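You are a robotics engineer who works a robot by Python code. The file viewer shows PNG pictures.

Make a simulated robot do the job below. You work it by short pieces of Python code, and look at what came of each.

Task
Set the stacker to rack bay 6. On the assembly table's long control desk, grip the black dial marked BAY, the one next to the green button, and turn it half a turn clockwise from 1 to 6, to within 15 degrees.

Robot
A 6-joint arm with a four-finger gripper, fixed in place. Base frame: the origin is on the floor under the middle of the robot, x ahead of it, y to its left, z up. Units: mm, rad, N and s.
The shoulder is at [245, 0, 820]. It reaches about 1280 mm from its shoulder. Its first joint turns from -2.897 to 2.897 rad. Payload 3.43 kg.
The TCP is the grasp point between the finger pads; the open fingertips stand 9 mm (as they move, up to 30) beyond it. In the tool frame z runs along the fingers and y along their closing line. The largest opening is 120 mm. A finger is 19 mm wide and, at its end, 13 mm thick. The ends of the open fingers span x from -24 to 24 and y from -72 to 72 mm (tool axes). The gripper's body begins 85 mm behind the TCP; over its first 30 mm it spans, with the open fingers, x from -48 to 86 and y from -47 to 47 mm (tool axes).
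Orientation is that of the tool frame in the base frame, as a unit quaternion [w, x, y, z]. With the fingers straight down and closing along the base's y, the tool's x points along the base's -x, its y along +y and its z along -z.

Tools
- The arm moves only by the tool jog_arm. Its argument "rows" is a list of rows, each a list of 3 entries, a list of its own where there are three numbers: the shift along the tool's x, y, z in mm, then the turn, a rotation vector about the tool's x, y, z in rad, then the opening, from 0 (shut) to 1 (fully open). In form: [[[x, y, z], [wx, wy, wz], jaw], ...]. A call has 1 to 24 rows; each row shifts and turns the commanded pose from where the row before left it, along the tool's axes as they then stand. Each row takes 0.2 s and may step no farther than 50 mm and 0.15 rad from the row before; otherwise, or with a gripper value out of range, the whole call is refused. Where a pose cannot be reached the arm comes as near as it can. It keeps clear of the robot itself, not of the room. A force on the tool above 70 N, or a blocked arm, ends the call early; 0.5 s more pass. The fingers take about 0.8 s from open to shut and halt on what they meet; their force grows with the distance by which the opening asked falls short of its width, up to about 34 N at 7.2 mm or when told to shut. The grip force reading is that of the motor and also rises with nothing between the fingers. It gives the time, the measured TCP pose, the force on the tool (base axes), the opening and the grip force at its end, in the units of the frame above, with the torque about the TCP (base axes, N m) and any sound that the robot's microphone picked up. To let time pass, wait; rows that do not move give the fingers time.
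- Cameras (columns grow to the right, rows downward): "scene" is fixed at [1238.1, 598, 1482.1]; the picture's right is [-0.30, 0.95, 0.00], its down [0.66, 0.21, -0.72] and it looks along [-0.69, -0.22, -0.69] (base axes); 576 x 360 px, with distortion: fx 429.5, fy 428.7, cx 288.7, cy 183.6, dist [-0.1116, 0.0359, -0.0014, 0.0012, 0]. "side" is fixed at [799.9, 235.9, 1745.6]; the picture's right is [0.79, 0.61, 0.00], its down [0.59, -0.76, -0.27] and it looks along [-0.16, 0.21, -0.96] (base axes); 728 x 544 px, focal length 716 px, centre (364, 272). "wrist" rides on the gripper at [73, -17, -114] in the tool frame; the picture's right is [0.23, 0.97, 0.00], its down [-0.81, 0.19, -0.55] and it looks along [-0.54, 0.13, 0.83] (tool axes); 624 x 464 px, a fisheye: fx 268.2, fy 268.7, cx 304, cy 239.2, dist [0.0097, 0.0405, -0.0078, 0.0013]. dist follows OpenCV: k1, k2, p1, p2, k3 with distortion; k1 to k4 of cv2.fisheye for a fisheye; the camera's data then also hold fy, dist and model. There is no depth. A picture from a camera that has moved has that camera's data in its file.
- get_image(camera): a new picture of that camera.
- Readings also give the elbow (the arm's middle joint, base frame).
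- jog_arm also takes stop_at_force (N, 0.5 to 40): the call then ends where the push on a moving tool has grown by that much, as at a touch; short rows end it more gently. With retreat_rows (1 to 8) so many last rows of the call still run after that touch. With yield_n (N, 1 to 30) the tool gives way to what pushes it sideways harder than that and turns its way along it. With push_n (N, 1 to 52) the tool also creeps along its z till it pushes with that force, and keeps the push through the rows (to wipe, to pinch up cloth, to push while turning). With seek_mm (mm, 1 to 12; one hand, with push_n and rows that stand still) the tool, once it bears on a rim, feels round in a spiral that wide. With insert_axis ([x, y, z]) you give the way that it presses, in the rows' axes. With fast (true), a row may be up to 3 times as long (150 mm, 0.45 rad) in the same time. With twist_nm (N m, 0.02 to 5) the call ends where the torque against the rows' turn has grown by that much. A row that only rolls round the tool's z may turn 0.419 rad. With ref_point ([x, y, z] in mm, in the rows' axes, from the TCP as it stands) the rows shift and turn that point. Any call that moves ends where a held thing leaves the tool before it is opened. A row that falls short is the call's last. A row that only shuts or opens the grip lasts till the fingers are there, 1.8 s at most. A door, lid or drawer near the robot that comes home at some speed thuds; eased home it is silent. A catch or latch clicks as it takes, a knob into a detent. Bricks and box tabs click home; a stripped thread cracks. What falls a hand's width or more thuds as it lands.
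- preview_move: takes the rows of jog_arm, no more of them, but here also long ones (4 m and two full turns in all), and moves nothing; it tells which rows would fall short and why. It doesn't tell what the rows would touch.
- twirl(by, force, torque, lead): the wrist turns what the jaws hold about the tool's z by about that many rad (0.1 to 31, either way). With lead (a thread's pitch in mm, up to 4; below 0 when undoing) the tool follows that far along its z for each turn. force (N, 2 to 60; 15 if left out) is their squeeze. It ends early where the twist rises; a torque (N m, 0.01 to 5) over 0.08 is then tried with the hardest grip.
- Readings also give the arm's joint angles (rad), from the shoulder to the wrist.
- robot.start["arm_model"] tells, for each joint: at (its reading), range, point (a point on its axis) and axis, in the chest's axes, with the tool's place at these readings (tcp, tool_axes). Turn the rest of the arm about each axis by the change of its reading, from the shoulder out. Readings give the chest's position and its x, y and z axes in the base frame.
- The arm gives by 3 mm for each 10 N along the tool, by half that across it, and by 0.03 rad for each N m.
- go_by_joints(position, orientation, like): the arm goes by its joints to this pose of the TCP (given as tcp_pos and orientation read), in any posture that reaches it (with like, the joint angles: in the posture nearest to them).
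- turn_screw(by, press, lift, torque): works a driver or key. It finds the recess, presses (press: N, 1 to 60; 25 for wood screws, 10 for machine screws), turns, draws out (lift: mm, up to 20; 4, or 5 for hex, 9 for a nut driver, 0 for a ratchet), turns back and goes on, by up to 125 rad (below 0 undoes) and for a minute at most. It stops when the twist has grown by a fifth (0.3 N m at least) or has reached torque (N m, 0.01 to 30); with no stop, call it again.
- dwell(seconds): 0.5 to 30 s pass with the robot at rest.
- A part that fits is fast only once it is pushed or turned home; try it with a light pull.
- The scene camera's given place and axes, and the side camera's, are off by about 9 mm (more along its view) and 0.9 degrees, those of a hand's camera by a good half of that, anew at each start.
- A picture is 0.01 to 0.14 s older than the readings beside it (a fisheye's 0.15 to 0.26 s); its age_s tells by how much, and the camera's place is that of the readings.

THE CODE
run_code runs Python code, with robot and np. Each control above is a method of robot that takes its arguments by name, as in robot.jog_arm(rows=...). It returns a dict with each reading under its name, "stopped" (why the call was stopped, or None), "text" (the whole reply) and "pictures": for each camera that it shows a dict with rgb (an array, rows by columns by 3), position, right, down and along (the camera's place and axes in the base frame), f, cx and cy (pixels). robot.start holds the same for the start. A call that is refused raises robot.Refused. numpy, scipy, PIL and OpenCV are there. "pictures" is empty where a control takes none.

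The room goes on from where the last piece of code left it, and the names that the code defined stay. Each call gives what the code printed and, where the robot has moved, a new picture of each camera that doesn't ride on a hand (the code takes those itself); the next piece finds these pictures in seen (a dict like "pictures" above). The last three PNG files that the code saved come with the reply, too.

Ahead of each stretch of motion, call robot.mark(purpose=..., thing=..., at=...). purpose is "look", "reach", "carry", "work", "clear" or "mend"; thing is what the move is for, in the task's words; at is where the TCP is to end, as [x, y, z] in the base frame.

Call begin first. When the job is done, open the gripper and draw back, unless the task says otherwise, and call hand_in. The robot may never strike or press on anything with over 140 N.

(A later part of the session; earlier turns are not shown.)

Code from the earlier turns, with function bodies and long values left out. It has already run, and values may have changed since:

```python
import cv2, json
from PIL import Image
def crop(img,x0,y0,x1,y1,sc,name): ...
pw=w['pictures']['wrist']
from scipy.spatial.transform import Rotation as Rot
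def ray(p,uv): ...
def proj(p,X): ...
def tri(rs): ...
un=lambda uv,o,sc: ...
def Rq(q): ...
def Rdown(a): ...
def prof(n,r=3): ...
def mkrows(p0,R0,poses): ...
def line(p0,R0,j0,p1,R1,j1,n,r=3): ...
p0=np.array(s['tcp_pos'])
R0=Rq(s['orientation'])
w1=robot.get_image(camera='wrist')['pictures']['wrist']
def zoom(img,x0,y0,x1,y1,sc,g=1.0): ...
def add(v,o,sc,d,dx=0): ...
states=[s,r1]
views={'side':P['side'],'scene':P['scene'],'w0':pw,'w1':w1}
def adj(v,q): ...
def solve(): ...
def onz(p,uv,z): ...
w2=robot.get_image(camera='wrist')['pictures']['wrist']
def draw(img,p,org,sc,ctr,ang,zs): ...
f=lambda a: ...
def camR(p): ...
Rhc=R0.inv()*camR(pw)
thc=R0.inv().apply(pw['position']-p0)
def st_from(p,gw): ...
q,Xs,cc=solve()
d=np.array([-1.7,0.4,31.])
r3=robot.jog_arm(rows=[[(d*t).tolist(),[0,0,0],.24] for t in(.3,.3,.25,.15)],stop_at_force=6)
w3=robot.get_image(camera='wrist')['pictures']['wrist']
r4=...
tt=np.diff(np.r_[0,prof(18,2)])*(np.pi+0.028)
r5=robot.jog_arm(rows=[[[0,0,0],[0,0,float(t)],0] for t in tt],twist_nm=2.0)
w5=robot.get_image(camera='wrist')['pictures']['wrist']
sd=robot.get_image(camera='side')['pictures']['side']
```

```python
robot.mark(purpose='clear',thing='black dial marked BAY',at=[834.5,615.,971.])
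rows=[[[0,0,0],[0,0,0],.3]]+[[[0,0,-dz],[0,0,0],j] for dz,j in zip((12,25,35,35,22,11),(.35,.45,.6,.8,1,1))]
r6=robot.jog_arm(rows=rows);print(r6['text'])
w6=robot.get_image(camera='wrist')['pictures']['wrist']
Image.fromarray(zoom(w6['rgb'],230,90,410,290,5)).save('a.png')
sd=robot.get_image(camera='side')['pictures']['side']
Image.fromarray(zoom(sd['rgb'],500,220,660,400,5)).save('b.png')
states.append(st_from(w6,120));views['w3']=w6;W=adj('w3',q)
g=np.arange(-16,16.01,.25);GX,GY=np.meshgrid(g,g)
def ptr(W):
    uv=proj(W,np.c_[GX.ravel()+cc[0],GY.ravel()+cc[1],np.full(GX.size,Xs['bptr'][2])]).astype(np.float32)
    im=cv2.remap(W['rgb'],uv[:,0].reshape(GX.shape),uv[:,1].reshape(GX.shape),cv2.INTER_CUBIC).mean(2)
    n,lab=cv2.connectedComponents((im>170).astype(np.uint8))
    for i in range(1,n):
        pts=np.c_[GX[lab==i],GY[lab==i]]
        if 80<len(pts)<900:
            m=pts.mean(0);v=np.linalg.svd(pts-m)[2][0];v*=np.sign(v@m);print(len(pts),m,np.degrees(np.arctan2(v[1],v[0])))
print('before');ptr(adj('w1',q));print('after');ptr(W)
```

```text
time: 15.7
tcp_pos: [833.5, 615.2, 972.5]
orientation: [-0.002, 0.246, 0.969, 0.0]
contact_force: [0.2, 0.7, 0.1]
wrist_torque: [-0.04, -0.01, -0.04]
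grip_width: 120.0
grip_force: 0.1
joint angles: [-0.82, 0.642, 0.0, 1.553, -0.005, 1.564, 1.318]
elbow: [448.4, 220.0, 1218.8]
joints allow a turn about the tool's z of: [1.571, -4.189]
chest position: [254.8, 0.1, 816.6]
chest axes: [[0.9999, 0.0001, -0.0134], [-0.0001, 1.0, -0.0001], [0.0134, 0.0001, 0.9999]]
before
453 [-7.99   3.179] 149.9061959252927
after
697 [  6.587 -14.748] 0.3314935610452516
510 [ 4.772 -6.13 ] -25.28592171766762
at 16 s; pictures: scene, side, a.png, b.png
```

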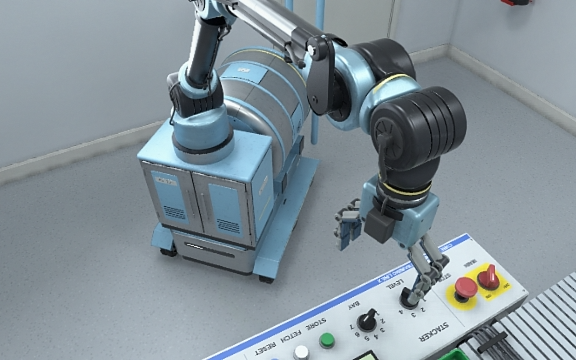

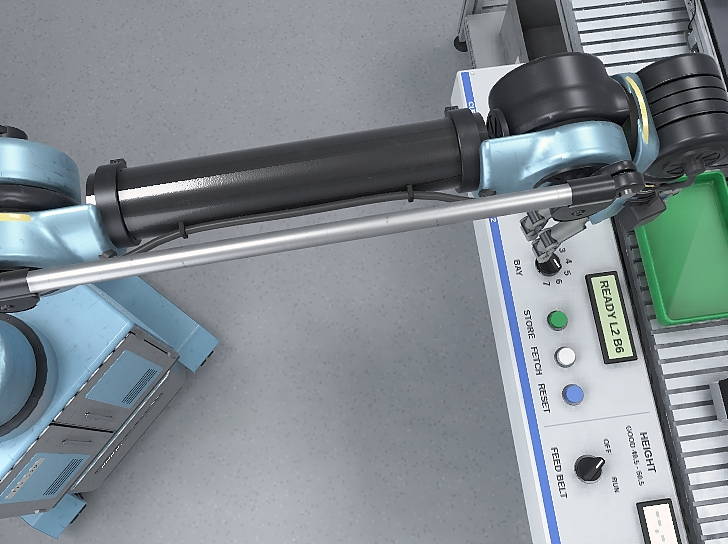

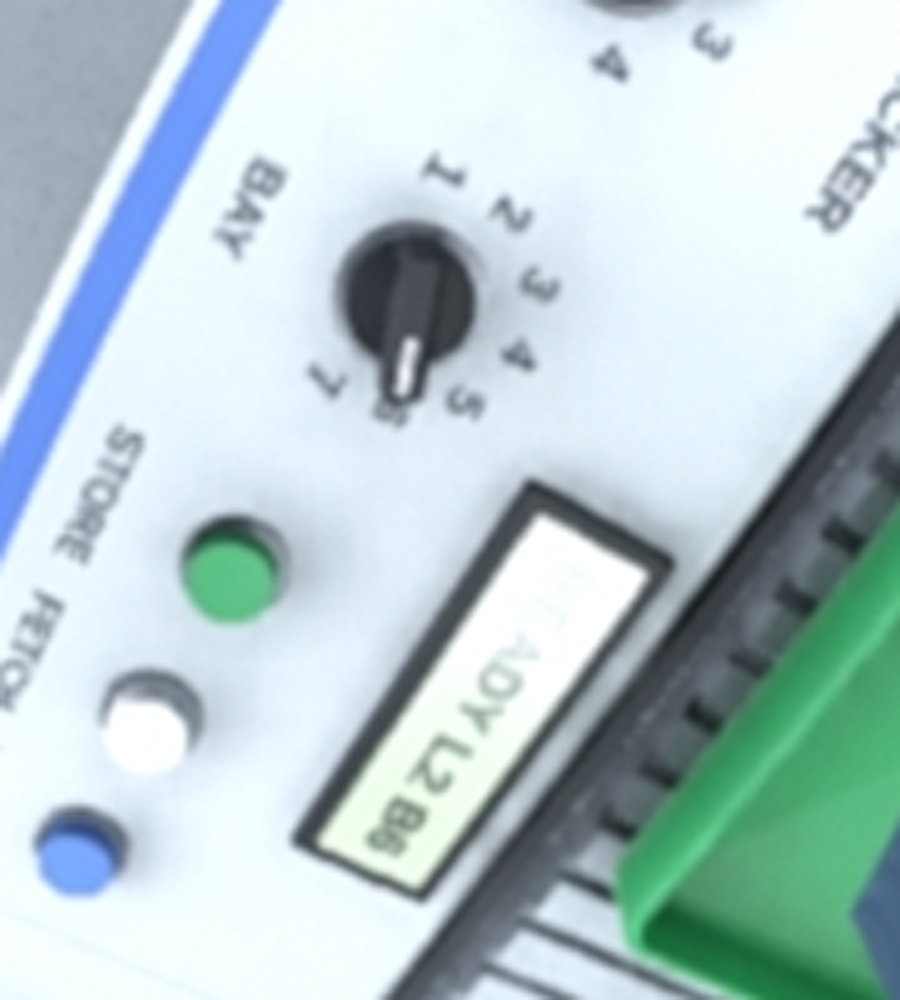

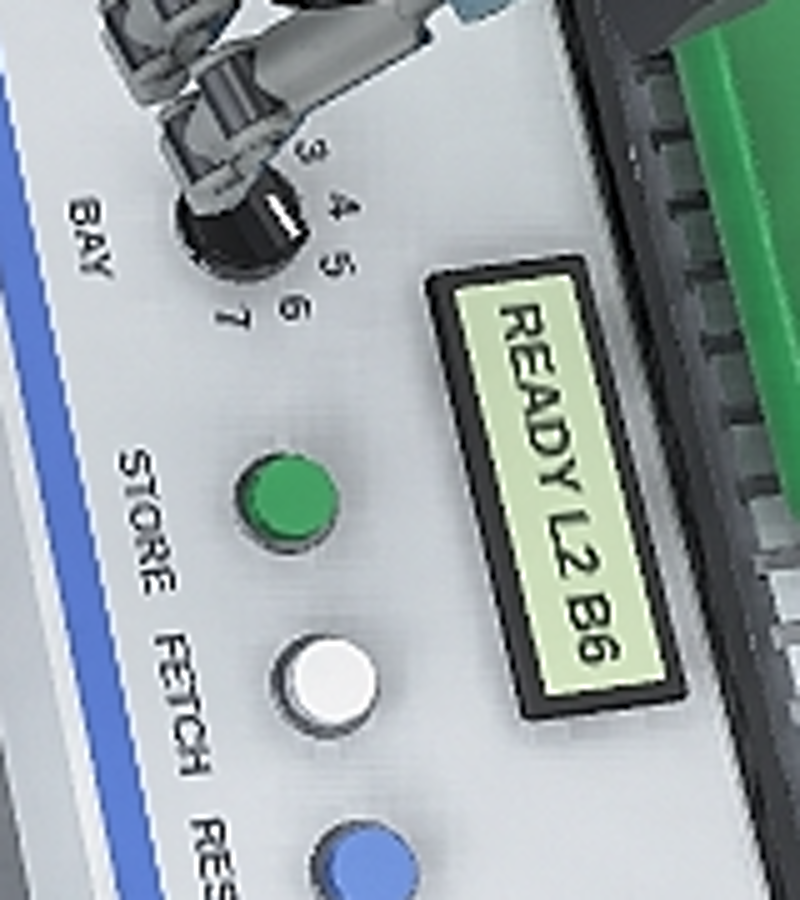

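Request:
hand_in()

```text
Handed in.
```

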